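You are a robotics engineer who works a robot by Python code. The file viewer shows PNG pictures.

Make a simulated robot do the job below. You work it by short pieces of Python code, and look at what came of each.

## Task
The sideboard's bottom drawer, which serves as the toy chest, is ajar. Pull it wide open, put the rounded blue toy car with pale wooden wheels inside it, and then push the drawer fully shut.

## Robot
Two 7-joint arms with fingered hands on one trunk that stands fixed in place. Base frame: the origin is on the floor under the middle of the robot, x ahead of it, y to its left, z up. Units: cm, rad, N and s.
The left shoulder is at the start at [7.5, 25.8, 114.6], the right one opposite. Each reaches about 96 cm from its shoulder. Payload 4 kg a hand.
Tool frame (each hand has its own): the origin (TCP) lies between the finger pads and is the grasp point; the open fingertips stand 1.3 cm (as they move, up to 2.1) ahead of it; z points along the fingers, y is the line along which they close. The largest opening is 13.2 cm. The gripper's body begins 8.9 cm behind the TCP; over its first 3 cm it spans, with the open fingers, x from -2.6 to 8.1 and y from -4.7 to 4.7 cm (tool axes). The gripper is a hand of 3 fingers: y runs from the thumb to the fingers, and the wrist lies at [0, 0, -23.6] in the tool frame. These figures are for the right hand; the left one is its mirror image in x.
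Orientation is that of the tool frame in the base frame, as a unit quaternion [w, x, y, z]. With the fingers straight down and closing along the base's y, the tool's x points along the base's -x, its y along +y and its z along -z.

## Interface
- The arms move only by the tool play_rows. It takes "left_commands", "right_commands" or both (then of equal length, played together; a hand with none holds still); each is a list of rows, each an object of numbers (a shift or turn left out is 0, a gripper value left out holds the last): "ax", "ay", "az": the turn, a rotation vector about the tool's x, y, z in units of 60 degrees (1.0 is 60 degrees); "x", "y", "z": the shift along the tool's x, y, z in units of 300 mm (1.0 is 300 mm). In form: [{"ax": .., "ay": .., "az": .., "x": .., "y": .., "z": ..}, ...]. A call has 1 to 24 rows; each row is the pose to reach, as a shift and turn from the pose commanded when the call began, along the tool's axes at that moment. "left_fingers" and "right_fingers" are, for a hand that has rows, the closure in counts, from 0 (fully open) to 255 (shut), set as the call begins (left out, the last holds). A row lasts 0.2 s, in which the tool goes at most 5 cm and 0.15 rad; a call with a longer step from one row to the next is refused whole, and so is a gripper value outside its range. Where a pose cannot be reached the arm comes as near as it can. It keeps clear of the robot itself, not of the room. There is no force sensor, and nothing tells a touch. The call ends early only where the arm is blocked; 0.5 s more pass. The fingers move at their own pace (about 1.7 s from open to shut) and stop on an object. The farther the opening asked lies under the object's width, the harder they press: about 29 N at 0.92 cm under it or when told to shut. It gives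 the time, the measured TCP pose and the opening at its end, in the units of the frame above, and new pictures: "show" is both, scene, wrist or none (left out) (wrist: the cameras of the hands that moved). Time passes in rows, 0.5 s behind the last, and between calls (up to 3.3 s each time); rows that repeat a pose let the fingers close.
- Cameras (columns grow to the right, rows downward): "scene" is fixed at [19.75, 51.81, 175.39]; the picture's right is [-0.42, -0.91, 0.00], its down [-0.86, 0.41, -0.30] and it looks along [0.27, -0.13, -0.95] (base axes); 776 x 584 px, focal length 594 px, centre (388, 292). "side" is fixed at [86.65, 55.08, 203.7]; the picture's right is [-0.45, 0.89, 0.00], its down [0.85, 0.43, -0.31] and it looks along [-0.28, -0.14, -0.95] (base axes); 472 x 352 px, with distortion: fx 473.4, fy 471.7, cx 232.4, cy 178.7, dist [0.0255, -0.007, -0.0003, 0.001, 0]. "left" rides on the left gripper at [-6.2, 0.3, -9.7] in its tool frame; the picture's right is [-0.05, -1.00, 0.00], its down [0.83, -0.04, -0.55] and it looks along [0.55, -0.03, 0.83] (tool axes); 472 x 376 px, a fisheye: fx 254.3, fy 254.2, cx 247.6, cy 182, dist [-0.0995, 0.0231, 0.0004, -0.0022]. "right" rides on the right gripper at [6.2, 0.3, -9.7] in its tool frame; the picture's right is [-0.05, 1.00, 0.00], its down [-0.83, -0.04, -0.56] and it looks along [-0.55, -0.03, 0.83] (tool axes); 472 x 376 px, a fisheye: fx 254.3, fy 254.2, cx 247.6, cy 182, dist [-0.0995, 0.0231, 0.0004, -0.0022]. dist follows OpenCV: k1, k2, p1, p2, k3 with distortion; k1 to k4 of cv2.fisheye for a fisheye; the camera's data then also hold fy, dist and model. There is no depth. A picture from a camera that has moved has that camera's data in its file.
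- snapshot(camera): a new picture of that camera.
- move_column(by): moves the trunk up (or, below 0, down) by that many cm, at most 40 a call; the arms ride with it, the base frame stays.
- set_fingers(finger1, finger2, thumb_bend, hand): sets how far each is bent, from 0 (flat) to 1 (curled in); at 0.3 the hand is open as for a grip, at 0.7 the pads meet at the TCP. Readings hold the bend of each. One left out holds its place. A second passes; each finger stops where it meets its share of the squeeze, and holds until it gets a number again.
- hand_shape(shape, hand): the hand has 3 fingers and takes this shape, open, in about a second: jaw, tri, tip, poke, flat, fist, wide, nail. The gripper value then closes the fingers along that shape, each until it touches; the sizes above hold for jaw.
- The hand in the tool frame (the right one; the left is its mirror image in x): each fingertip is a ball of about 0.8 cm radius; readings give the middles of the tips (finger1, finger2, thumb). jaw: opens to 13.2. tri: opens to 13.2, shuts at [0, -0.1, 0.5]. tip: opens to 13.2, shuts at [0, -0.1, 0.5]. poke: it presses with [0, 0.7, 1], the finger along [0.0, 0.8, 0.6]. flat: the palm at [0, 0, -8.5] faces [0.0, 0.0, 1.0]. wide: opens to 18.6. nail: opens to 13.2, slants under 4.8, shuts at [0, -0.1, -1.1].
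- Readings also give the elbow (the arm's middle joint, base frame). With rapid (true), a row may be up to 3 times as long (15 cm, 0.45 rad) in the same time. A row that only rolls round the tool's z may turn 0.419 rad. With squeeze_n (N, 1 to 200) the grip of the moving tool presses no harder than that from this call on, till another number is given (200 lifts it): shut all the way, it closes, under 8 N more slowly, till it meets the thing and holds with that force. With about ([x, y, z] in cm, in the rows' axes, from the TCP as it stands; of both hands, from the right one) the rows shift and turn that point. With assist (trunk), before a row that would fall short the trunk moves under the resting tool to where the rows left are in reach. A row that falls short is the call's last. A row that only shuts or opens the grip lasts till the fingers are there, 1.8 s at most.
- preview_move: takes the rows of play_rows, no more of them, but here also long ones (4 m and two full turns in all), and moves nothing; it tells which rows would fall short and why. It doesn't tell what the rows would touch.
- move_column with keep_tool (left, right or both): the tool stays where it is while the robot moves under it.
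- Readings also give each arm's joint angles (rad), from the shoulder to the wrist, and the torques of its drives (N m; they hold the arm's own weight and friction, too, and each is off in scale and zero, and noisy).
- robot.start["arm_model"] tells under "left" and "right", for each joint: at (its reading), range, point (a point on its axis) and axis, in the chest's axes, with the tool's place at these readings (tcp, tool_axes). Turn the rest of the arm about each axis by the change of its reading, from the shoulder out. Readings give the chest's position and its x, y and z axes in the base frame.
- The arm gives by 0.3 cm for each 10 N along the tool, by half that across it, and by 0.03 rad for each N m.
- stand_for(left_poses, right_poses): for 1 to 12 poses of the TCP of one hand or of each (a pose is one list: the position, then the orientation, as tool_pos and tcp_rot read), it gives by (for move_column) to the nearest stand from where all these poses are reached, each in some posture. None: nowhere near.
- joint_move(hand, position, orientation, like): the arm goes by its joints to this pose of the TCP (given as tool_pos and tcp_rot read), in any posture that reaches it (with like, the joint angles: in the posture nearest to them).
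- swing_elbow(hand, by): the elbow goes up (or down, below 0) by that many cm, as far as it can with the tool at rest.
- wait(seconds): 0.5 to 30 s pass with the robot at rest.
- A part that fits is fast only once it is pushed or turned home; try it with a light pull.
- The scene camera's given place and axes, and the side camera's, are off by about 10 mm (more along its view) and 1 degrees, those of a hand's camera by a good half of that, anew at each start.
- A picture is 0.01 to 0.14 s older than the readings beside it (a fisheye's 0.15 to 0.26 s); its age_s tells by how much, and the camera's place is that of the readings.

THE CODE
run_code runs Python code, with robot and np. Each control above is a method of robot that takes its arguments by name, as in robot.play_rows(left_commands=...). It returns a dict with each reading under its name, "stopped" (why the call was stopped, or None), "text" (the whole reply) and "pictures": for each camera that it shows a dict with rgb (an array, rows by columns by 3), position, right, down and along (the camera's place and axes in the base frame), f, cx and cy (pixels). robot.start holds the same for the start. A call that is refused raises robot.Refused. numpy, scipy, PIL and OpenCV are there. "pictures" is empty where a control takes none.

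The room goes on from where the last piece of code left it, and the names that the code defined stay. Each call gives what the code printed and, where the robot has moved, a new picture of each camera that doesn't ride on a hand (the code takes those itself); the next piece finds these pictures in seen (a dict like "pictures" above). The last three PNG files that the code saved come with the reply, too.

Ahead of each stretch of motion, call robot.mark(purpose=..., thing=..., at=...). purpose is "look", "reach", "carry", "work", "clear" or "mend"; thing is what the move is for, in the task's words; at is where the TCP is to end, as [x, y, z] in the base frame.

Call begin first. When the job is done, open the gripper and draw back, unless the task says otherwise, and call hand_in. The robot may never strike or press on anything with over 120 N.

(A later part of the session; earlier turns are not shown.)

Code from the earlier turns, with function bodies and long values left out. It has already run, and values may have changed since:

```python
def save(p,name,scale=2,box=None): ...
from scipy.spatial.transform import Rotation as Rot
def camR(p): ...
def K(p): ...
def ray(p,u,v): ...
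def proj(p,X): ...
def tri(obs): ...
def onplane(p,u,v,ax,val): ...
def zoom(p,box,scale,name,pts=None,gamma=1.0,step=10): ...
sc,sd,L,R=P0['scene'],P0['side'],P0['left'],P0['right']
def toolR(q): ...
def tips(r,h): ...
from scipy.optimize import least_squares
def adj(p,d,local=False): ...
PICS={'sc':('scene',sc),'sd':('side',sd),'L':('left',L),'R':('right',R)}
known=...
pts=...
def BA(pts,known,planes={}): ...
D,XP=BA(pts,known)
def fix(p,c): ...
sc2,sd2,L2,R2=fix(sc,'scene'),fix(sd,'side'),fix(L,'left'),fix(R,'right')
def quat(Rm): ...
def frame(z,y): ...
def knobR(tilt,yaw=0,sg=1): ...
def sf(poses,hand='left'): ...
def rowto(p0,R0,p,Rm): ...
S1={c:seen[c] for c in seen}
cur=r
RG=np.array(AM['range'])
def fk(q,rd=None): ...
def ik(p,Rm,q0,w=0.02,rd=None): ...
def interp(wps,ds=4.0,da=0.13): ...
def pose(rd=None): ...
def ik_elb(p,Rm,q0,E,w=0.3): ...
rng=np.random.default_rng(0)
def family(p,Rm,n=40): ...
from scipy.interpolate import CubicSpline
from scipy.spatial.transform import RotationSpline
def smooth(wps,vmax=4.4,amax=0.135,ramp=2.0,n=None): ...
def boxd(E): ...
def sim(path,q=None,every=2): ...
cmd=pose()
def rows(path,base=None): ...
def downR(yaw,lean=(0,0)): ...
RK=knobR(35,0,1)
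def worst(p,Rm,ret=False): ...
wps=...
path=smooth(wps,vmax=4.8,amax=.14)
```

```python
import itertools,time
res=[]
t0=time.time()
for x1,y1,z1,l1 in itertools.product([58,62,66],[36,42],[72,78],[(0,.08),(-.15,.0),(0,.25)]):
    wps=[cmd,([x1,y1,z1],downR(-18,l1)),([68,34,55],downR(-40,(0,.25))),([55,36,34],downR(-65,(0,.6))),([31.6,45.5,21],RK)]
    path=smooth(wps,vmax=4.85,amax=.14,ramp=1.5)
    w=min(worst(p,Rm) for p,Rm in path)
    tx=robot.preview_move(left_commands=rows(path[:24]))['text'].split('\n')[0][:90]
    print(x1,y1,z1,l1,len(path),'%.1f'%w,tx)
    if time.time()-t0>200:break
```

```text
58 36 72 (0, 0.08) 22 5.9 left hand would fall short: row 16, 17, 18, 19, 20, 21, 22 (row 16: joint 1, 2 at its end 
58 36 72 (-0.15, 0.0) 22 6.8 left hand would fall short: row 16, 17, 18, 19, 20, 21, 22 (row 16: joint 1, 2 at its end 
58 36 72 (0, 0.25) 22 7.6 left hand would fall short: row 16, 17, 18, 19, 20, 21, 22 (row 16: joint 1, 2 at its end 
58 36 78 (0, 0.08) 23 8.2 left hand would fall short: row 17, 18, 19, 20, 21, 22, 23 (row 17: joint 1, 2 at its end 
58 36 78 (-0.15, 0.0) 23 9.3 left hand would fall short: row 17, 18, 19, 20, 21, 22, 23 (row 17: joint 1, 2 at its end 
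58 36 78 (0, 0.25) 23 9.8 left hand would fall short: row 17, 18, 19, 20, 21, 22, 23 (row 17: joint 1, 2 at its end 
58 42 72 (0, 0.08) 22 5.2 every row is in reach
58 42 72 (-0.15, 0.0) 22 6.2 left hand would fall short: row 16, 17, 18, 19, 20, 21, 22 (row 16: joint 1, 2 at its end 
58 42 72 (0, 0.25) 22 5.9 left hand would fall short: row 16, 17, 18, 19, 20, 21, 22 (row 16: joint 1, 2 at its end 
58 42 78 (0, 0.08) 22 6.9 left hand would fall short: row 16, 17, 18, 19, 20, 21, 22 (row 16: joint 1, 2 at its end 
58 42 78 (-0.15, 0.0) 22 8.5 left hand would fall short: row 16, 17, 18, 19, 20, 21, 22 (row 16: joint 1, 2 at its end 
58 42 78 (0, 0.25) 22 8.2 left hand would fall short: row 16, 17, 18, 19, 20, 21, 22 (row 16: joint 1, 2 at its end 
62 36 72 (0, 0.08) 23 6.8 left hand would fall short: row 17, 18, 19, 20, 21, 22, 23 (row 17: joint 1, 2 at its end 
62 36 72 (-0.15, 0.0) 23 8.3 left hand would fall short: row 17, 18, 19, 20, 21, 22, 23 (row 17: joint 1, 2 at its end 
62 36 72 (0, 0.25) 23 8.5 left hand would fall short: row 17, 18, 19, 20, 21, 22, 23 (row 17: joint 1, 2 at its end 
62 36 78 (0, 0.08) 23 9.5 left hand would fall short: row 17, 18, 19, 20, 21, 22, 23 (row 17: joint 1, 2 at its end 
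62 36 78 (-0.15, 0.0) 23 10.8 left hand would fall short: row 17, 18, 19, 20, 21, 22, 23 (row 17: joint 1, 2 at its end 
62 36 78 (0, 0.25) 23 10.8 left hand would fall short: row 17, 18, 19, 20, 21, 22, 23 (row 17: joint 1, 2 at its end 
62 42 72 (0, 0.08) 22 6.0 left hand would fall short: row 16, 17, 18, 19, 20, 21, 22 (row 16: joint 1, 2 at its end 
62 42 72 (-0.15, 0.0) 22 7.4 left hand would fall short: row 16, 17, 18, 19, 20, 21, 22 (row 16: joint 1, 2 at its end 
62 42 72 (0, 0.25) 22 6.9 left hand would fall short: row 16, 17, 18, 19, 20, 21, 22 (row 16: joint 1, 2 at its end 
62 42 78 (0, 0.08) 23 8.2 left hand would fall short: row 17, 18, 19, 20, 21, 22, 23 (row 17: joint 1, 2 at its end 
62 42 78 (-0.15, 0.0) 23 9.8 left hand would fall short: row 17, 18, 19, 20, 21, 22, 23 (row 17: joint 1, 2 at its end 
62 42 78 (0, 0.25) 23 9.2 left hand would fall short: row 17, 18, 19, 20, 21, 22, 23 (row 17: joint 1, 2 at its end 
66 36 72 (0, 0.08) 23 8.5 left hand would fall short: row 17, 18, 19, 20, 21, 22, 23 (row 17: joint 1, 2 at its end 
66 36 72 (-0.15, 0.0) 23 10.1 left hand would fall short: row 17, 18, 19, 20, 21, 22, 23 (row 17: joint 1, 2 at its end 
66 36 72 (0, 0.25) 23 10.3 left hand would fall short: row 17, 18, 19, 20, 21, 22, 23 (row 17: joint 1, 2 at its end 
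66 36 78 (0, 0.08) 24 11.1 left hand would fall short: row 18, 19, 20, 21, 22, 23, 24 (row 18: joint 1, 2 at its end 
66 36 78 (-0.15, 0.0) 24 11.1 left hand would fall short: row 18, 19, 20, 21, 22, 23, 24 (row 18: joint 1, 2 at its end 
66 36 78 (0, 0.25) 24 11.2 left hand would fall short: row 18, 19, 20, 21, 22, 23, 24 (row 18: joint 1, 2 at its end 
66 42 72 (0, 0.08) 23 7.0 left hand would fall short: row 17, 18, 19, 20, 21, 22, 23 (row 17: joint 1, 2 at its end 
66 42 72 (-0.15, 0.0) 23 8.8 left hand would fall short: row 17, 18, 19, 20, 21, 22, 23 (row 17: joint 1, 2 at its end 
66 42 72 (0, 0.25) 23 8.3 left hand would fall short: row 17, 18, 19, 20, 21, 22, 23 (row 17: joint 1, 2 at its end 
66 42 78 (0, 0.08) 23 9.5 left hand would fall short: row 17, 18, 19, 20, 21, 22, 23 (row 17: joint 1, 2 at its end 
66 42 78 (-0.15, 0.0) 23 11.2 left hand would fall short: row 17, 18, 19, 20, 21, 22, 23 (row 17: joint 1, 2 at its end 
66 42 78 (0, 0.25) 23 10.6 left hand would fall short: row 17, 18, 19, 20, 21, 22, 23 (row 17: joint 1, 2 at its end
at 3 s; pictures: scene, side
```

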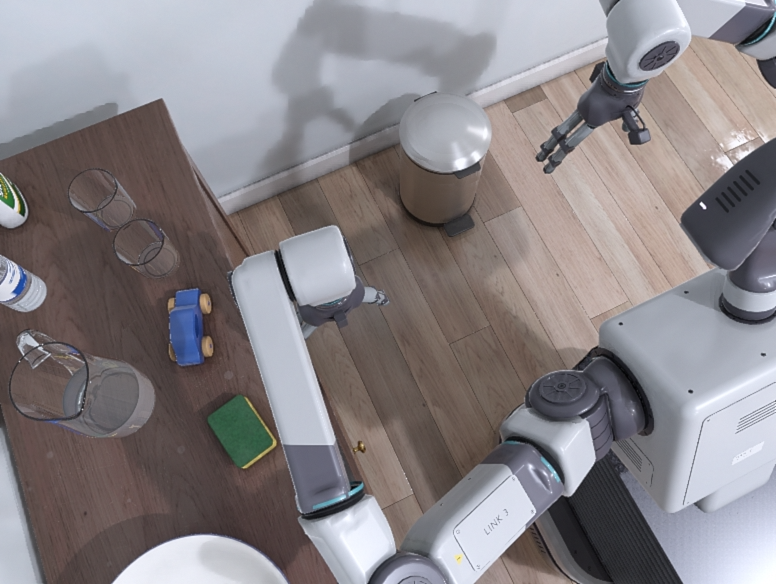

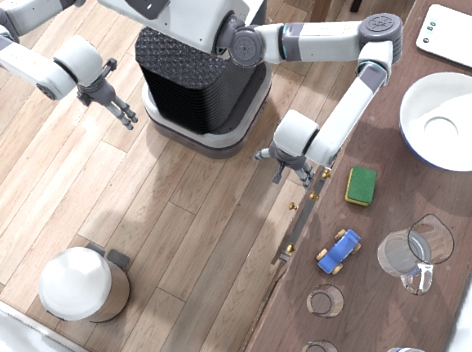

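```python
qc=np.array(cur['left_joint angles'])
def jsim(qa,qb,n=12,pr=True):
    cl=[];dev=[];pa=fk(qa)[0];pb=fk(qb)[0]
    for t in np.linspace(0,1,n+1):
        p,Rm,J=fk(qa+(qb-qa)*t);cl.append(boxd(J[3]))
        u=np.clip((p-pa)@(pb-pa)/((pb-pa)@(pb-pa)),0,1);dev.append(np.linalg.norm(p-pa-u*(pb-pa)))
        if pr: print('  %.2f'%t,p.round(0),'z',Rm[:,2].round(2),'elb',J[3].round(0),'wr',J[5].round(0),'cl %.1f dev %.1f'%(cl[-1],dev[-1]))
    return min(cl),max(dev)
for P,Rm,E in [([52,38,52],downR(-50,(0,.4)),[45,44,88]),([55,36,45],downR(-55,(0,.45)),[46,42,85]),([48,40,58],downR(-45,(0,.35)),[42,48,92]),([55,38,60],downR(-45,(0,.35)),[45,45,95])]:
    qb,e=ik_elb(np.array(P,float),Rm,np.array([2.0,.7,-2.1,1.8,-1.9,1.1,-1.5]),np.array(E,float))
    print(P,qb.round(2),e);jsim(qc,qb,10)
```

```text
[52, 38, 52] [ 2.53  0.99 -2.57  1.99 -1.84  1.22 -1.47] 0.02338752916309788
  0.00 [45. 49. 89.] z [ 0.01  0.   -1.  ] elb [  9.  57. 104.] wr [ 44.  49. 112.] cl 25.1 dev 0.0
  0.10 [46. 49. 83.] z [-0.   -0.07 -1.  ] elb [ 10.  58. 100.] wr [ 46.  50. 107.] cl 21.1 dev 1.5
  0.20 [48. 47. 78.] z [-0.02 -0.12 -0.99] elb [12. 59. 97.] wr [ 48.  50. 101.] cl 17.7 dev 1.9
  0.30 [50. 44. 73.] z [-0.04 -0.14 -0.99] elb [15. 60. 94.] wr [51. 48. 96.] cl 15.0 dev 1.8
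  0.40 [51. 41. 68.] z [-0.07 -0.14 -0.99] elb [18. 60. 92.] wr [53. 44. 92.] cl 13.1 dev 2.6
  0.50 [52. 38. 64.] z [-0.09 -0.11 -0.99] elb [22. 60. 91.] wr [54. 41. 88.] cl 12.0 dev 4.1
  0.60 [52. 35. 61.] z [-0.1  -0.05 -0.99] elb [25. 59. 91.] wr [55. 36. 84.] cl 12.0 dev 5.4
  0.70 [52. 33. 58.] z [-0.1   0.03 -0.99] elb [29. 58. 92.] wr [55. 33. 81.] cl 12.8 dev 6.0
  0.80 [52. 33. 55.] z [-0.09  0.13 -0.99] elb [32. 56. 93.] wr [54. 30. 78.] cl 14.6 dev 5.4
  0.90 [52. 35. 53.] z [-0.05  0.25 -0.97] elb [35. 55. 95.] wr [53. 29. 76.] cl 17.2 dev 3.4
  1.00 [52. 38. 52.] z [-0.    0.37 -0.93] elb [37. 53. 98.] wr [52. 29. 74.] cl 20.5 dev 0.0
[55, 36, 45] [ 2.24  0.81 -2.42  1.77 -1.89  1.18 -1.49] 0.015301854573421795
  0.00 [45. 49. 89.] z [ 0.01  0.   -1.  ] elb [  9.  57. 104.] wr [ 44.  49. 112.] cl 25.1 dev 0.0
  0.10 [47. 49. 83.] z [-0.01 -0.07 -1.  ] elb [ 11.  58. 100.] wr [ 47.  51. 106.] cl 21.0 dev 2.0
  0.20 [49. 47. 77.] z [-0.03 -0.12 -0.99] elb [14. 59. 97.] wr [ 50.  50. 100.] cl 17.4 dev 2.7
  0.30 [51. 45. 71.] z [-0.07 -0.15 -0.99] elb [17. 60. 94.] wr [53. 48. 94.] cl 14.4 dev 2.6
  0.40 [53. 41. 66.] z [-0.1  -0.15 -0.98] elb [21. 60. 91.] wr [55. 45. 89.] cl 12.2 dev 2.5
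  0.50 [53. 38. 61.] z [-0.14 -0.11 -0.98] elb [25. 59. 90.] wr [57. 41. 84.] cl 10.8 dev 3.2
  0.60 [54. 35. 56.] z [-0.16 -0.05 -0.99] elb [29. 58. 89.] wr [58. 36. 80.] cl 10.4 dev 4.3
  0.70 [54. 33. 52.] z [-0.16  0.05 -0.99] elb [32. 56. 89.] wr [58. 32. 76.] cl 11.1 dev 5.1
  0.80 [54. 32. 49.] z [-0.13  0.16 -0.98] elb [36. 54. 90.] wr [57. 28. 72.] cl 12.8 dev 4.8
  0.90 [54. 33. 46.] z [-0.08  0.28 -0.96] elb [39. 52. 91.] wr [56. 27. 69.] cl 15.4 dev 3.1
  1.00 [55. 36. 45.] z [-0.    0.41 -0.91] elb [42. 49. 93.] wr [55. 26. 67.] cl 18.7 dev 0.0
[48, 40, 58] [ 2.74  1.34 -2.57  2.18 -1.9   1.45 -1.54] 0.041797922437217055
  0.00 [45. 49. 89.] z [ 0.01  0.   -1.  ] elb [  9.  57. 104.] wr [ 44.  49. 112.] cl 25.1 dev 0.0
  0.10 [45. 49. 84.] z [-0.01 -0.03 -1.  ] elb [  9.  58. 101.] wr [ 45.  50. 108.] cl 21.7 dev 1.7
  0.20 [46. 49. 80.] z [-0.02 -0.06 -1.  ] elb [10. 59. 98.] wr [ 46.  50. 103.] cl 18.7 dev 2.3
  0.30 [46. 47. 75.] z [-0.04 -0.07 -1.  ] elb [12. 59. 95.] wr [47. 49. 99.] cl 16.1 dev 2.1
  0.40 [47. 45. 71.] z [-0.06 -0.06 -1.  ] elb [14. 60. 93.] wr [49. 46. 95.] cl 14.2 dev 1.3
  0.50 [48. 43. 68.] z [-0.07 -0.03 -1.  ] elb [16. 60. 92.] wr [50. 43. 92.] cl 12.9 dev 1.0
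  0.60 [48. 41. 65.] z [-0.08  0.01 -1.  ] elb [18. 60. 92.] wr [50. 40. 89.] cl 12.2 dev 1.8
  0.70 [49. 39. 63.] z [-0.07  0.07 -0.99] elb [21. 60. 92.] wr [50. 37. 86.] cl 12.3 dev 2.4
  0.80 [49. 38. 61.] z [-0.06  0.15 -0.99] elb [23. 59. 92.] wr [50. 35. 84.] cl 13.1 dev 2.4
  0.90 [48. 39. 59.] z [-0.03  0.24 -0.97] elb [25. 59. 94.] wr [49. 33. 82.] cl 14.5 dev 1.7
  1.00 [48. 40. 58.] z [-0.    0.33 -0.94] elb [26. 58. 96.] wr [48. 32. 80.] cl 16.4 dev 0.0
[55, 38, 60] [ 2.74  1.05 -2.57  1.98 -1.69  1.32 -1.55] 0.02604599201161284
  0.00 [45. 49. 89.] z [ 0.01  0.   -1.  ] elb [  9.  57. 104.] wr [ 44.  49. 112.] cl 25.1 dev 0.0
  0.10 [46. 48. 84.] z [ 0.01 -0.08 -1.  ] elb [ 10.  58. 100.] wr [ 46.  50. 108.] cl 21.1 dev 1.4
  0.20 [48. 47. 80.] z [ 0.   -0.14 -0.99] elb [12. 59. 97.] wr [ 48.  50. 103.] cl 17.7 dev 1.5
  0.30 [49. 44. 76.] z [-0.02 -0.17 -0.98] elb [14. 60. 94.] wr [50. 48. 99.] cl 15.1 dev 0.5
  0.40 [51. 41. 72.] z [-0.04 -0.18 -0.98] elb [18. 60. 93.] wr [52. 45. 95.] cl 13.3 dev 1.3
  0.50 [52. 38. 69.] z [-0.06 -0.16 -0.99] elb [21. 60. 92.] wr [54. 42. 92.] cl 12.6 dev 3.2
  0.60 [53. 35. 66.] z [-0.07 -0.11 -0.99] elb [24. 59. 92.] wr [55. 38. 90.] cl 12.8 dev 4.7
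  0.70 [54. 34. 64.] z [-0.08 -0.03 -1.  ] elb [27. 58. 93.] wr [56. 34. 87.] cl 14.1 dev 5.4
  0.80 [54. 33. 62.] z [-0.06  0.07 -1.  ] elb [30. 57. 95.] wr [56. 32. 85.] cl 16.2 dev 5.0
  0.90 [55. 35. 61.] z [-0.04  0.2  -0.98] elb [32. 56. 98.] wr [55. 30. 84.] cl 19.2 dev 3.2
  1.00 [55. 38. 60.] z [-0.    0.33 -0.94] elb [ 33.  54. 101.] wr [55. 30. 82.] cl 22.7 dev 0.0
at 3 s; pictures: none, as the robot has not moved
```

```python
PA=np.array([57,35,45.]);RA=downR(-55,(0,.45))
qa,e=ik_elb(PA,RA,np.array([2.0,.7,-2.1,1.8,-1.9,1.1,-1.5]),np.array([45,44,88.]))
qa,e=ik(PA,RA,qa);print(qa.round(2),e,jsim(qc,qa,20,False))
path=smooth([(PA,RA),([47,38,29],downR(-75,(0,.85))),([31.6,45.5,21],RK)])
sim(path,qa,1)
```

```text
[ 2.2   0.79 -2.37  1.71 -1.87  1.2  -1.53] 1.9174821423788326e-06 (np.float64(10.234694502457975), np.float64(4.388927108795015))
0 [56.5 35.1 44. ] q [ 2.18  0.77 -2.37  1.7  -1.88  1.2  -1.52] e0.00 elb [43. 48. 92.] wr [57. 25. 65.] clear 18.6 worst 9.4
1 [55.2 35.4 41.2] q [ 2.12  0.71 -2.4   1.67 -1.92  1.19 -1.52] e0.00 elb [44. 46. 90.] wr [55. 24. 62.] clear 18.7 worst 10.1
2 [53.2 35.9 37.4] q [ 2.03  0.64 -2.43  1.61 -1.97  1.19 -1.51] e0.00 elb [46. 44. 88.] wr [53. 24. 58.] clear 19.2 worst 11.2
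3 [51.  36.5 33.8] q [ 1.94  0.56 -2.46  1.55 -2.01  1.19 -1.51] e0.00 elb [46. 42. 85.] wr [51. 23. 53.] clear 20.1 worst 12.3
4 [48.5 37.4 30.5] q [ 1.85  0.5  -2.49  1.49 -2.06  1.2  -1.5 ] e0.00 elb [46. 40. 82.] wr [49. 23. 49.] clear 21.4 worst 13.4
5 [45.5 38.6 27.7] q [ 1.76  0.45 -2.52  1.43 -2.09  1.21 -1.49] e0.00 elb [46. 39. 79.] wr [46. 23. 45.] clear 22.7 worst 14.1
6 [42.2 40.1 25.5] q [ 1.67  0.41 -2.55  1.38 -2.12  1.23 -1.47] e0.00 elb [45. 38. 77.] wr [42. 23. 42.] clear 23.8 worst 14.6
7 [38.8 41.8 23.8] q [ 1.59  0.4  -2.57  1.34 -2.16  1.26 -1.46] e0.00 elb [44. 37. 74.] wr [39. 24. 39.] clear 24.2 worst 14.9
8 [35.2 43.7 22.3] q [ 1.49  0.39 -2.57  1.29 -2.2   1.29 -1.45] e0.00 elb [42. 37. 72.] wr [35. 25. 37.] clear 24.3 worst 15.1
9 [32.5 45.  21.3] q [ 1.42  0.39 -2.57  1.25 -2.23  1.32 -1.44] e0.00 elb [41. 37. 70.] wr [33. 26. 35.] clear 24.4 worst 15.4
10 [31.6 45.5 21. ] q [ 1.4   0.39 -2.57  1.24 -2.24  1.32 -1.44] e0.00 elb [40. 37. 69.] wr [32. 26. 35.] clear 24.4 worst 15.5
at 3 s; pictures: none, as the robot has not moved
```

```python
robot.mark(purpose='reach',thing="the bottom drawer's knob",at=[31.6,45.5,21])
cur=robot.joint_move(hand='left',position=PA.tolist(),orientation=quat(RA),like=qa.tolist())
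def brief(r):
    print('stopped',r['stopped']);print('\n'.join(l for l in r['text'].split('\n') if not l.startswith(('right_','chest axes'))))
brief(cur);cmd=(PA,RA)
print(robot.preview_move(left_commands=rows(path))['text'])
S2=robot.snapshot(camera='left')['pictures']['left'];save(S2,'a.png')
```

```text
stopped None
time_s: 7.2
left_tool_pos: [57.02, 35.08, 44.96]
left_tcp_rot: [-0.102, 0.47, 0.857, 0.185]
left_opening: 13.2
left_shape: jaw
left_bend: [0.3, 0.3, 0.3]
left_fingertips: [[-1.23, 7.4, 0.53], [1.19, 7.49, 0.53], [0.04, -7.49, 0.44]]
left_joint angles: [2.206, 0.82, -2.332, 1.751, -1.894, 1.243, -1.518]
left_joint torques: [12.5, 0.41, 7.68, -0.13, 0.51, -0.08, 0.01]
left_elbow: [42.43, 48.94, 92.03]
trunk travel left (down, up): [-0.4, 45.7]
chest position: [14.7, 0.14, 93.4]
every row is in reach
left fingertips at the last pose, as now bent (base frame): [[39.0, 45.2, 19.7], [39.0, 46.6, 21.7], [24.1, 45.8, 20.8]]
at 7 s; pictures: scene, side, a.png
```

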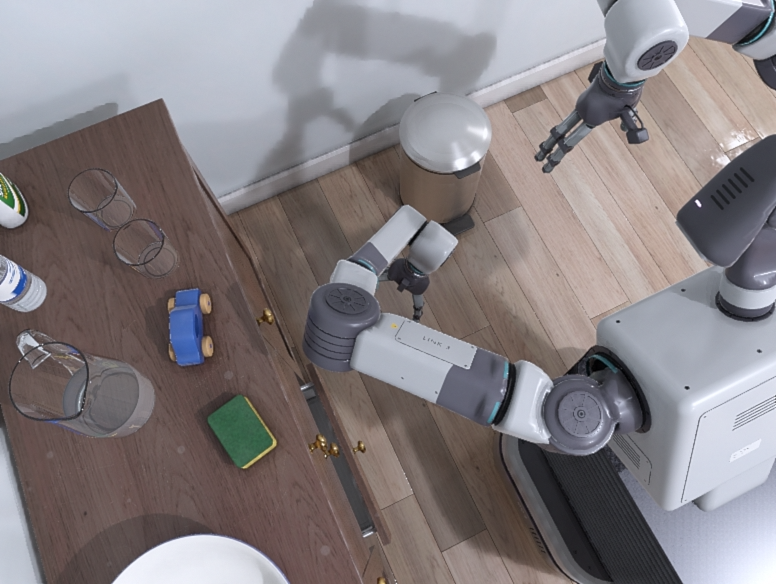

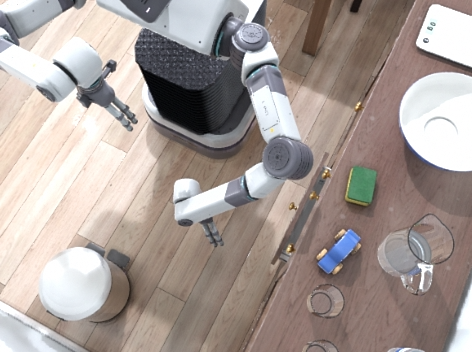

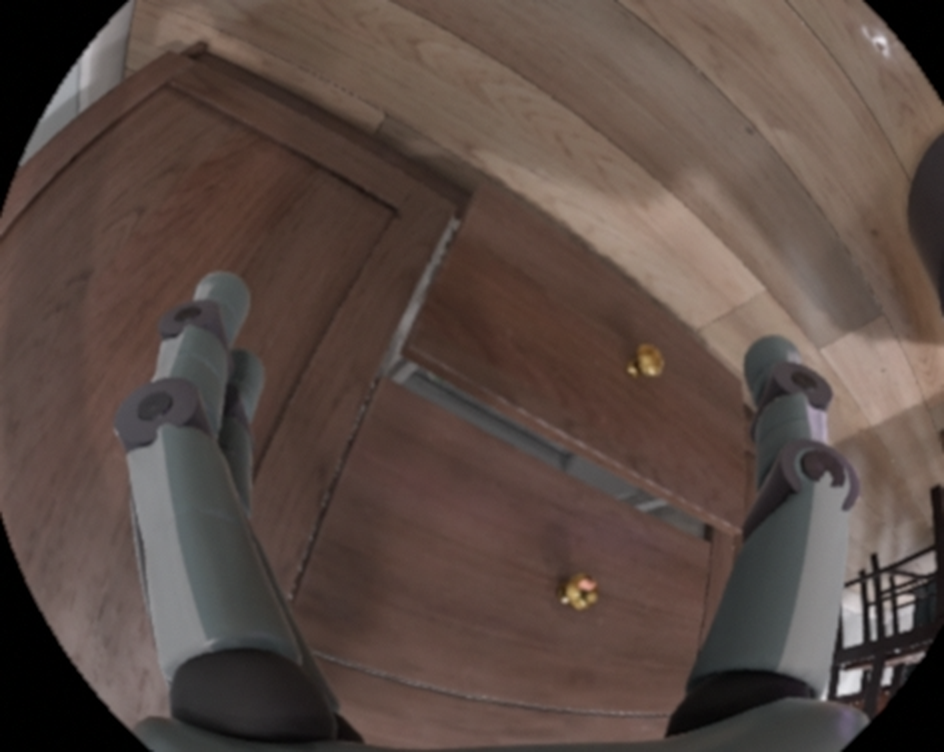

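```python
SC2=seen['scene'];SD2=seen['side']
print(tri([(sc2,361,446.3),(sd2,291,205.5),(L2,228.5,85),(R2,367,14.3),(fix(S2,'left'),324.7,179.7)]))
def go(path,fingers=None,show=None,**kw):
    global cur,cmd
    a=dict(left_commands=rows(path),**kw)
    if fingers is not None:a['left_fingers']=fingers
    if show:a['show']=show
    cur=robot.play_rows(**a);cmd=path[-1];brief(cur);return cur
go(path,fingers=125)
S3=robot.snapshot(camera='left')['pictures']['left']
Lf=fix(S3,'left')
zoom(S3,(0,0,472,376),2.5,'a.png',gamma=.8,step=20,pts=proj(Lf,np.r_[tips(cur,'left'),[XP['bottom']]]))
```

```text
(array([31.66, 55.41, 18.46]), [0.26, 0.21, 0.18, 0.27, 0.29])
stopped None
time_s: 10.6
left_tool_pos: [31.58, 45.37, 21.04]
left_tcp_rot: [-0.326, 0.626, 0.629, 0.326]
left_opening: 6.86
left_shape: jaw
left_bend: [0.5, 0.5, 0.5]
left_fingertips: [[-1.2, 4.22, 0.53], [1.22, 4.2, 0.62], [0.05, -4.39, 0.47]]
left_joint angles: [1.34, 0.524, -2.358, 1.306, -2.421, 1.435, -1.501]
left_joint torques: [7.28, 6.36, 1.72, 2.14, 0.44, 0.15, 0.0]
left_elbow: [38.14, 41.07, 68.54]
left joints allow a turn about the tool's z of: [1.571, -4.712]
trunk travel left (down, up): [-0.4, 45.7]
chest position: [14.67, 0.12, 93.36]
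at 11 s; pictures: scene, side, a.png
```

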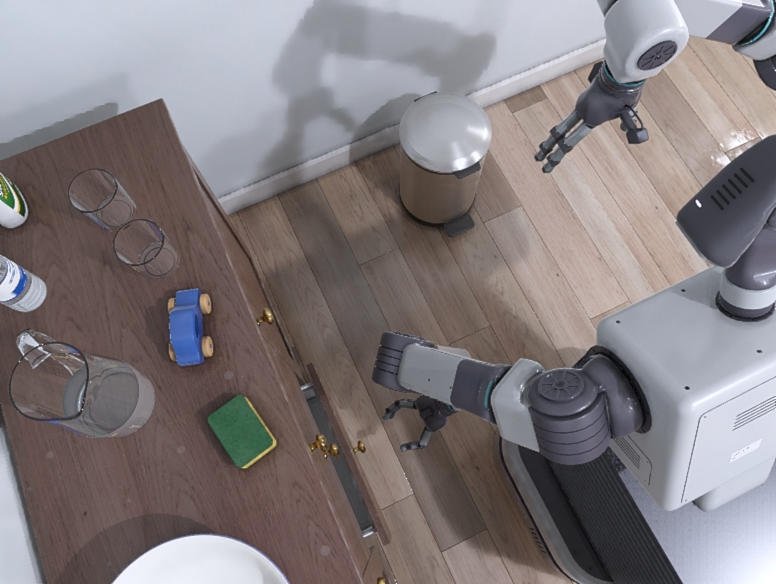

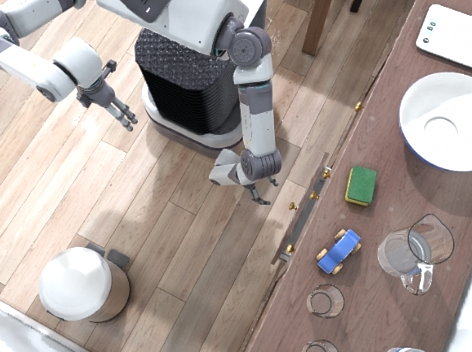

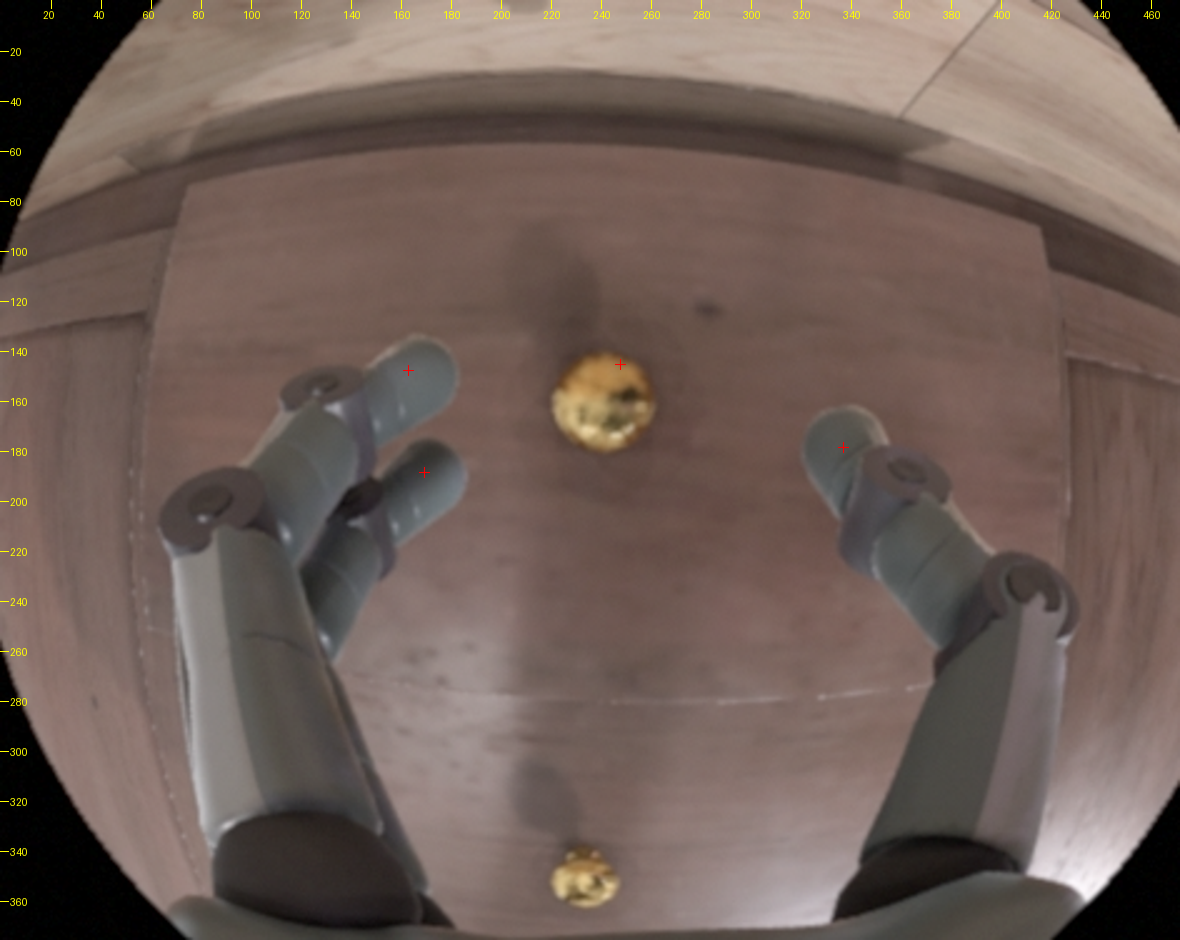

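```python
SC3=seen['scene'];SD3=seen['side'];T3=tips(cur,'left')
print(proj(Lf,T3))
zoom(SC3,(330,385,450,475),9,'a.png',gamma=.7,pts=proj(sc2,T3),step=10)
zoom(S2,(180,80,400,330),4.5,'b.png',gamma=.7,step=20)
zoom(S3,(130,110,380,220),5,'c.png',gamma=.7,pts=proj(Lf,T3))
```

```text
[[163.03687293 147.75082411]
 [169.15687441 188.6407283 ]
 [336.70339782 178.57117251]]
at 11 s; pictures: a.png, b.png, c.png
```

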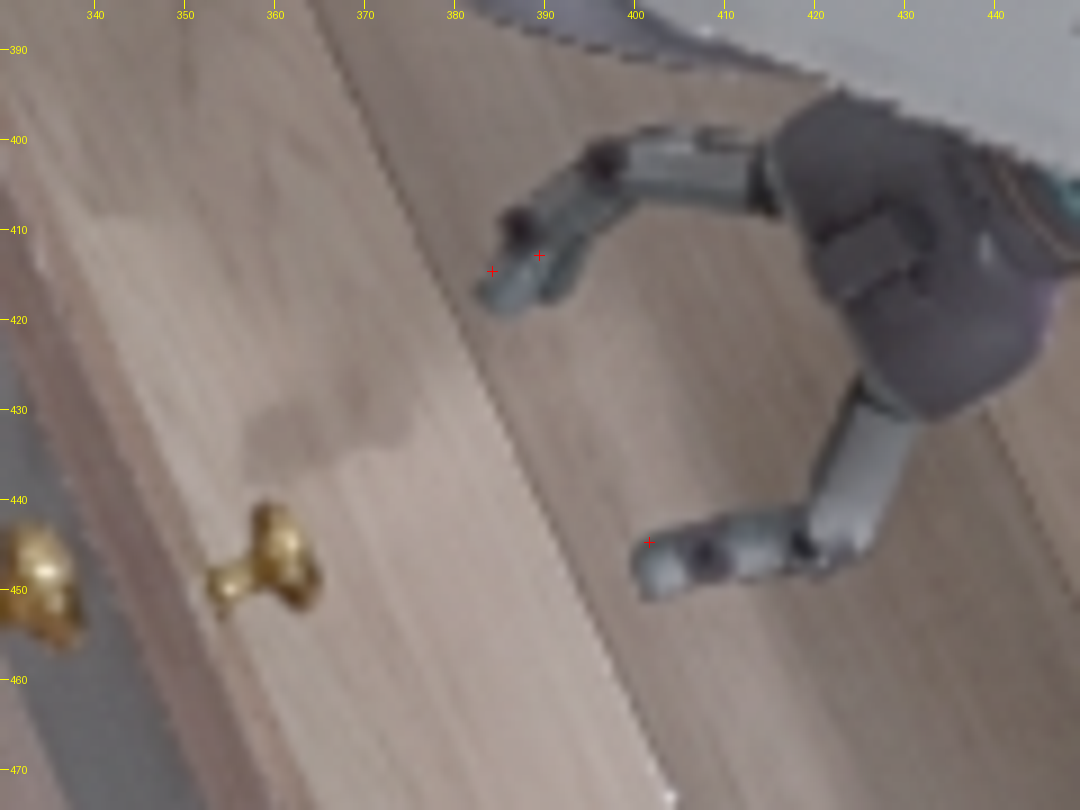

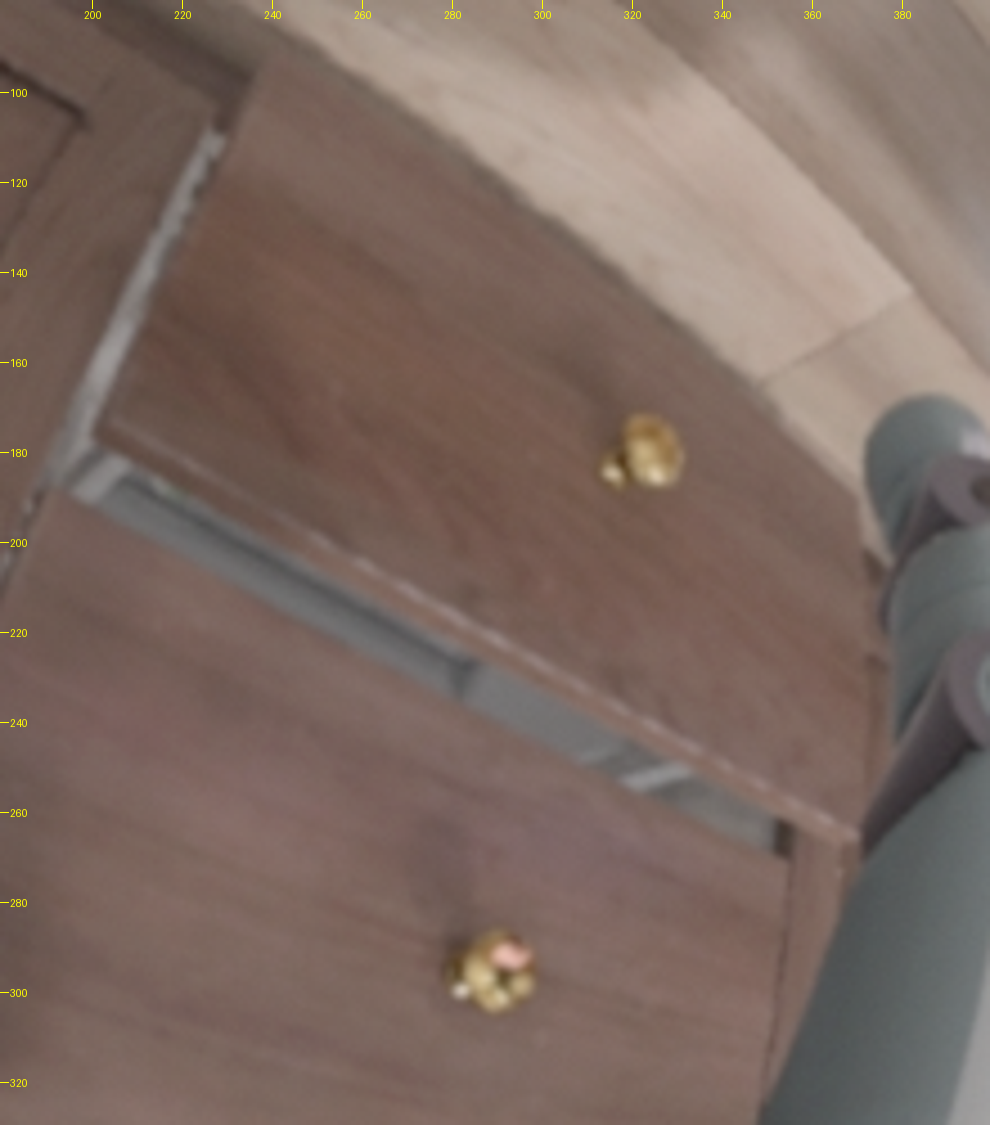

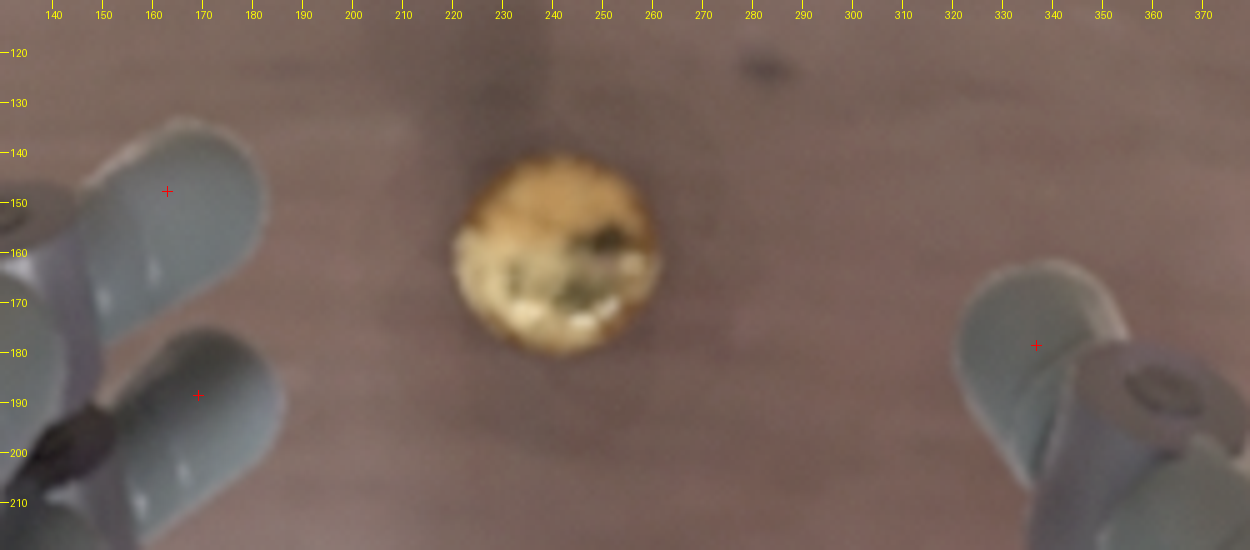

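```python
PICS.update({'S1':('left',S1['left']),'S2':('left',S2),'S3':('left',S3)})
known+=[('sc',T3[1],385.3,417),('sc',T3[0],390.3,415.5),('sc',T3[2],402.7,448.2),('S3',T3[0],166,150),('S3',T3[1],171,190),('S3',T3[2],337.5,178.5)]
pts['bottom']+=[('S2',324.5,179.5),('S3',241,160.3)]
pts['mid']+=[('S2',290.3,295.2),('S3',233.5,352)]
pts['kbase']=[('sc',354,450.3),('sd',295.5,207.6),('S2',315,184.5),('R',371,15)]
pts['cBL']=[('S2',238,92.5),('S3',74.5,73)]
pts['cBR']=[('S2',370,189.5),('S3',416,90)]
pts['cTL']=[('S2',203.5,173),('sc',311,362.5),('sd',270.7,262.5)]
pts['hubR']=[('sc',210.3,345.3),('L',115,47),('S1',34.6,71.6)]
pts['hubF']=[('sc',208.5,302.5),('L',128.3,3.8)]
D,XP=BA(pts,known)
sc2,sd2,L2,R2=fix(sc,'scene'),fix(sd,'side'),fix(L,'left'),fix(R,'right')
Lf=fix(S3,'left')
print('dia',41/254.3*np.linalg.norm(XP['bottom']-Lf['position']))
for uv in [(340,274),(280,280),(160,273)]:print(onplane(Lf,*uv,1,XP['cTL'][1]))
```

```text
cost 110.14619942429775 136
[[ 0.346  0.45   0.016  0.014 -0.01   0.004]
 [-0.583  0.856  0.368  0.007  0.011 -0.001]
 [-0.277 -0.045 -0.375  0.002  0.009 -0.002]
 [ 0.136  0.238 -0.5   -0.003  0.004  0.004]]
bottom [32.05 55.11 19.01]
mid [32.03 60.1  42.65]
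top [32.07 60.15 66.  ]
door [57.8  60.03 66.03]
spot [38.74 79.4  79.94]
spot2 [46.58 68.36 80.26]
kbase [32.03 57.31 19.27]
cBL [55.27 58.15  7.25]
cBR [ 9.2  57.46  7.25]
cTL [54.99 57.69 30.45]
hubR [51.61 69.14 81.55]
hubF [58.76 67.03 81.52]
dia 3.5147869803715377
[20.84 57.69 30.28]
[27.56 57.69 30.62]
[40.04 57.69 30.69]
at 11 s; pictures: none, as the robot has not moved
```

```python
def resid():
    C={k:fix(p,c) for k,(c,p) in PICS.items()}
    for n in pts: print(n,[(c,(proj(C[c],XP[n])[0]-[u,v]).round(1).tolist()) for c,u,v in pts[n]])
    print([(c,(proj(C[c],X)[0]-[u,v]).round(1).tolist()) for c,X,u,v in known])
resid()
```

```text
bottom [('sc', [-0.0, 0.2]), ('sd', [-0.9, 1.5]), ('L', [0.4, -0.3]), ('R', [-0.4, -0.1]), ('S2', [-0.4, 0.2]), ('S3', [0.4, 0.1])]
mid [('sc', [0.1, 0.4]), ('sd', [-0.6, 0.9]), ('L', [-0.2, 0.1]), ('R', [-0.4, 0.1]), ('S2', [-0.1, 0.2]), ('S3', [0.1, 0.1])]
top [('sc', [0.2, 0.2]), ('sd', [-0.6, 0.7]), ('L', [-0.1, 0.2]), ('R', [0.4, -0.2])]
door [('sd', [-0.4, 0.7]), ('L', [0.2, 0.8]), ('R', [0.5, 0.3])]
spot [('sc', [0.5, -0.2]), ('sd', [0.3, 1.0]), ('L', [-0.1, 0.6])]
spot2 [('sd', [-0.3, 0.3]), ('L', [-0.1, 0.2])]
kbase [('sc', [-0.9, -0.0]), ('sd', [-0.3, 1.6]), ('S2', [1.6, 0.3]), ('R', [0.1, 0.1])]
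cBL [('S2', [0.4, -2.3]), ('S3', [1.2, 1.3])]
cBR [('S2', [0.4, 0.4]), ('S3', [-0.2, -0.1])]
cTL [('S2', [-1.8, -1.7]), ('sc', [-0.3, -1.0]), ('sd', [3.6, -6.4])]
hubR [('sc', [1.0, 0.7]), ('L', [-0.3, 1.5]), ('S1', [-0.8, -1.5])]
hubF [('sc', [0.2, 0.1]), ('L', [-0.2, -0.2])]
[('sc', [0.5, 0.1]), ('sc', [1.2, -0.9]), ('sc', [-0.3, 0.2]), ('sc', [-1.5, -0.4]), ('sc', [-1.7, -0.0]), ('sd', [-1.6, -0.2]), ('sd', [-1.6, 0.3]), ('sd', [0.9, -0.4]), ('sd', [0.0, 0.2]), ('sd', [0.8, -0.7]), ('sc', [-0.5, 0.4]), ('sc', [-0.3, 0.2]), ('sc', [-0.4, -0.6]), ('S3', [0.2, -0.4]), ('S3', [0.8, -0.3]), ('S3', [-1.1, 1.6])]
at 11 s; pictures: none, as the robot has not moved
```

```python
pts['cTL']=[('S2',202.5,172),('sc',311,362.5)]
pts.pop('cBL')
D,XP=BA(pts,known)
sc2,sd2,L2,R2=fix(sc,'scene'),fix(sd,'side'),fix(L,'left'),fix(R,'right')
Lf=fix(S3,'left')
print('dia',40.5/254.3*np.linalg.norm(XP['bottom']-Lf['position']))
Kn=XP['bottom']
PG=Kn+np.array([0.0,0.0,0.3])
pth=interp([cmd,(PG,RK),(PG+[0,-30,0],RK)],ds=2.5)
print(len(pth),robot.preview_move(left_commands=rows(pth))['text'])
sim(pth)
```

```text
cost 22.892191534861528 130
[[ 0.329  0.453 -0.029  0.014 -0.01   0.005]
 [-0.135  0.213 -0.608 -0.     0.007 -0.002]
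 [-0.237 -0.048 -0.434  0.001  0.006  0.001]
 [ 0.125  0.188 -0.321 -0.002  0.004  0.005]]
bottom [32.08 55.18 19.02]
mid [32.12 60.13 42.73]
top [32.12 60.23 65.84]
door [57.99 60.16 65.55]
spot [38.81 79.54 79.83]
spot2 [46.59 68.62 79.78]
kbase [32.18 57.35 19.35]
cBR [ 8.91 57.76  7.16]
cTL [54.83 57.8  30.46]
hubR [51.68 69.19 81.53]
hubF [58.86 67.1  81.37]
dia 3.492207695997545
16 every row is in reach
left fingertips at the last pose, as now bent (base frame): [[36.3, 25.0, 18.0], [36.3, 26.4, 20.0], [27.7, 25.6, 19.0]]
0 [31.7 47.9 20.6] q [ 1.33  0.55 -2.37  1.26 -2.43  1.38 -1.53] e0.00 elb [38. 41. 69.] wr [32. 29. 34.] clear 20.1 worst 14.5
2 [32.  52.8 19.7] q [ 1.32  0.6  -2.39  1.19 -2.46  1.29 -1.56] e0.00 elb [37. 43. 69.] wr [32. 33. 33.] clear 18.5 worst 13.4
4 [32.1 52.7 19.3] q [ 1.31  0.59 -2.38  1.17 -2.45  1.28 -1.57] e0.00 elb [37. 43. 69.] wr [32. 33. 33.] clear 18.8 worst 13.7
6 [32.1 47.7 19.3] q [ 1.3   0.52 -2.35  1.19 -2.43  1.36 -1.55] e0.00 elb [37. 41. 68.] wr [32. 28. 33.] clear 21.0 worst 15.6
8 [32.1 42.7 19.3] q [ 1.28  0.44 -2.32  1.19 -2.4   1.43 -1.53] e0.00 elb [38. 38. 67.] wr [32. 23. 33.] clear 23.5 worst 17.9
10 [32.1 37.7 19.3] q [ 1.26  0.35 -2.29  1.16 -2.37  1.49 -1.53] e0.00 elb [38. 35. 66.] wr [32. 18. 33.] clear 26.3 worst 20.7
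12 [32.1 32.7 19.3] q [ 1.24  0.26 -2.26  1.11 -2.34  1.55 -1.53] e0.00 elb [38. 32. 65.] wr [32. 13. 33.] clear 29.4 worst 24.0
14 [32.1 27.7 19.3] q [ 1.21  0.16 -2.22  1.04 -2.32  1.6  -1.54] e0.00 elb [37. 29. 64.] wr [32.  8. 33.] clear 32.8 worst 27.7
15 [32.1 25.2 19.3] q [ 1.19  0.11 -2.21  1.   -2.31  1.62 -1.55] e0.00 elb [37. 27. 64.] wr [32.  6. 33.] clear 34.6 worst 29.7
at 11 s; pictures: scene, side
```

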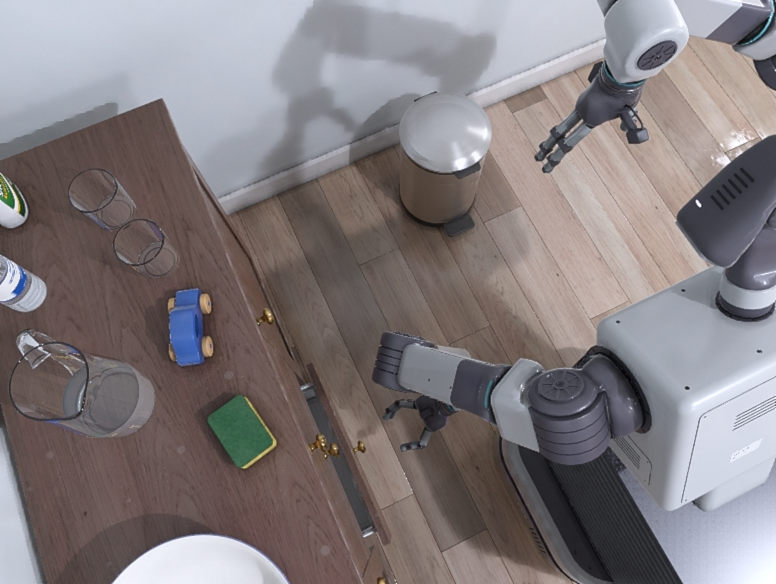

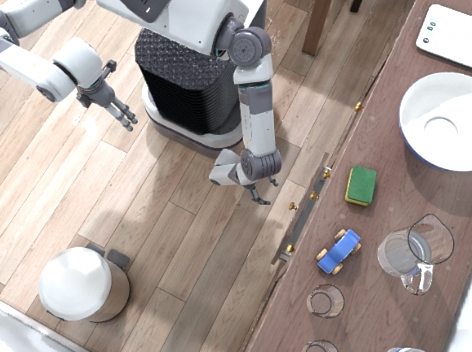

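```python
RK=knobR(29,0,1);PG=np.array([32.1,55.6,19.3])
pth=interp([cmd,(PG,RK),(PG+[0,-30,0],RK)],ds=2.5)
print(robot.preview_move(left_commands=rows(pth))['text'])
robot.mark(purpose='reach',thing="the bottom drawer's knob",at=PG.tolist())
go(smooth([cmd,(PG,RK)],vmax=2.5,ramp=2),fingers=150)
S4=robot.snapshot(camera='left')['pictures']['left']
zoom(S4,(100,60,400,300),3.5,'a.png',gamma=.8,step=20,pts=proj(fix(S4,'left'),np.r_[tips(cur,'left'),[XP['bottom']]]))
zoom(seen['scene'],(320,395,440,485),8,'b.png',gamma=.7,step=10)
```

```text
every row is in reach
left fingertips at the last pose, as now bent (base frame): [[36.3, 25.5, 18.0], [36.3, 26.7, 20.1], [27.7, 26.0, 19.1]]
stopped None
time_s: 12.4
left_tool_pos: [32.18, 55.53, 19.23]
left_tcp_rot: [-0.359, 0.609, 0.61, 0.358]
left_opening: 5.49
left_shape: jaw
left_bend: [0.54, 0.54, 0.54]
left_fingertips: [[-1.18, 3.56, 0.5], [1.26, 3.48, 0.61], [-0.05, -3.55, 0.38]]
left_joint angles: [1.237, 0.588, -2.314, 1.073, -2.499, 1.342, -1.607]
left_joint torques: [7.4, 9.95, 0.2, 0.2, 0.03, 0.3, 0.09]
left_elbow: [34.96, 42.58, 67.76]
left joints allow a turn about the tool's z of: [1.396, -4.712]
trunk travel left (down, up): [-0.4, 45.7]
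chest position: [14.58, 0.07, 93.37]
at 12 s; pictures: scene, side, a.png, b.png
```

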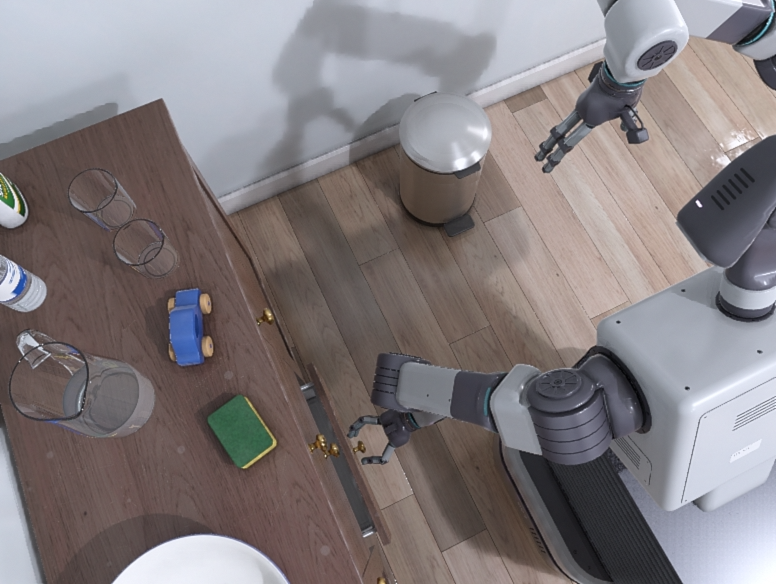

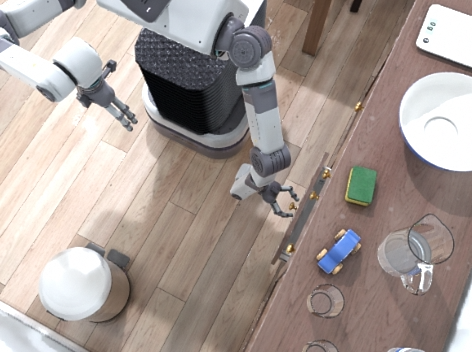

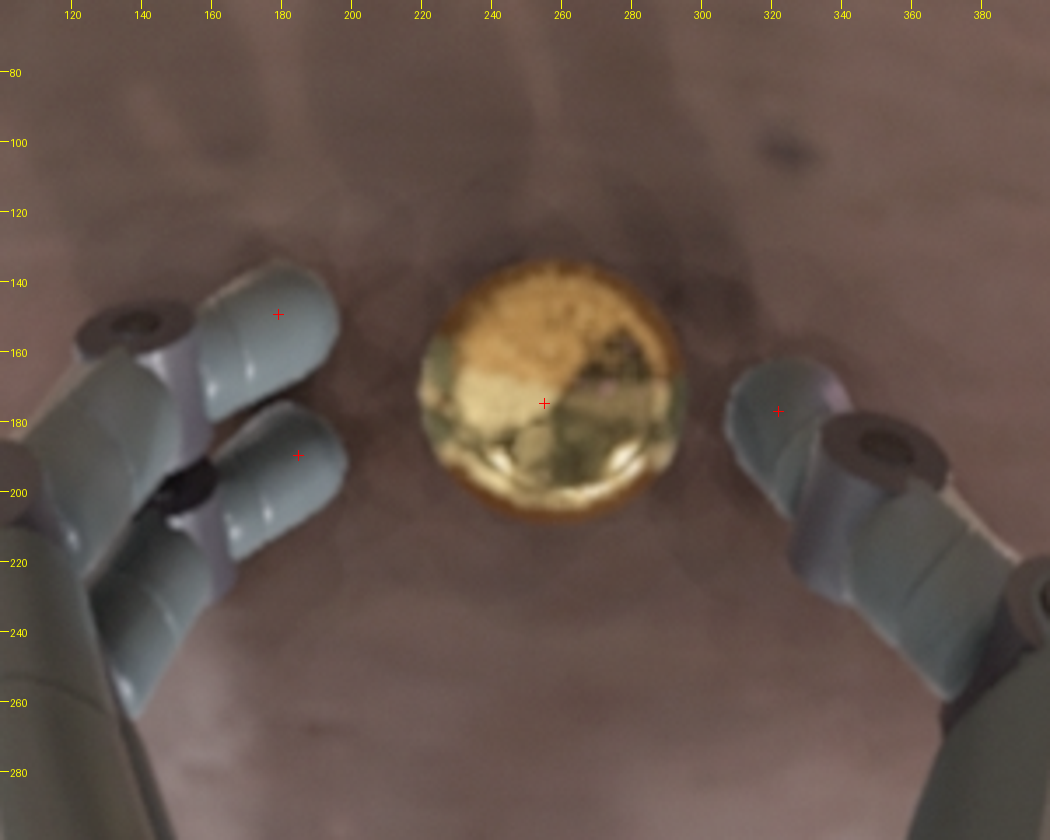

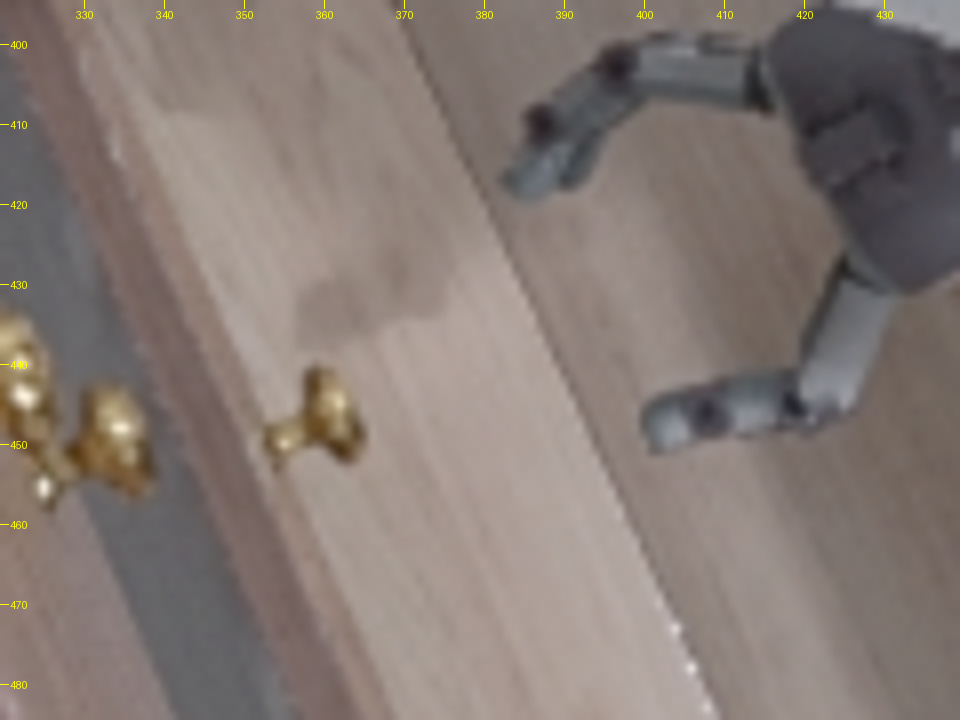

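```python
go([cmd],fingers=255)
S5=robot.snapshot(camera='left')['pictures']['left']
zoom(S5,(100,60,400,300),3.5,'a.png',gamma=.8,step=20)
zoom(robot.snapshot(camera='scene')['pictures']['scene'],(320,395,440,485),8,'b.png',gamma=.7,step=10)
print(tips(cur,'left'))
```

```text
stopped None
time_s: 13.9
left_tool_pos: [32.22, 55.53, 19.28]
left_tcp_rot: [-0.359, 0.61, 0.609, 0.359]
left_opening: 3.53
left_shape: jaw
left_bend: [0.62, 0.6, 0.58]
left_fingertips: [[-1.24, 2.09, 0.5], [1.21, 2.53, 0.47], [0.01, -2.61, 0.29]]
left_joint angles: [1.239, 0.588, -2.316, 1.075, -2.501, 1.344, -1.607]
left_joint torques: [6.56, 9.9, -0.02, -0.75, 0.37, 0.38, 0.06]
left_elbow: [34.96, 42.58, 67.76]
left joints allow a turn about the tool's z of: [1.396, -4.712]
trunk travel left (down, up): [-0.4, 45.7]
chest position: [14.58, 0.07, 93.37]
[[34.30884621 55.36352666 17.95157682]
 [34.75180858 56.52465442 20.10855773]
 [29.61022285 55.79165954 19.15000947]]
at 14 s; pictures: scene, side, a.png, b.png
```

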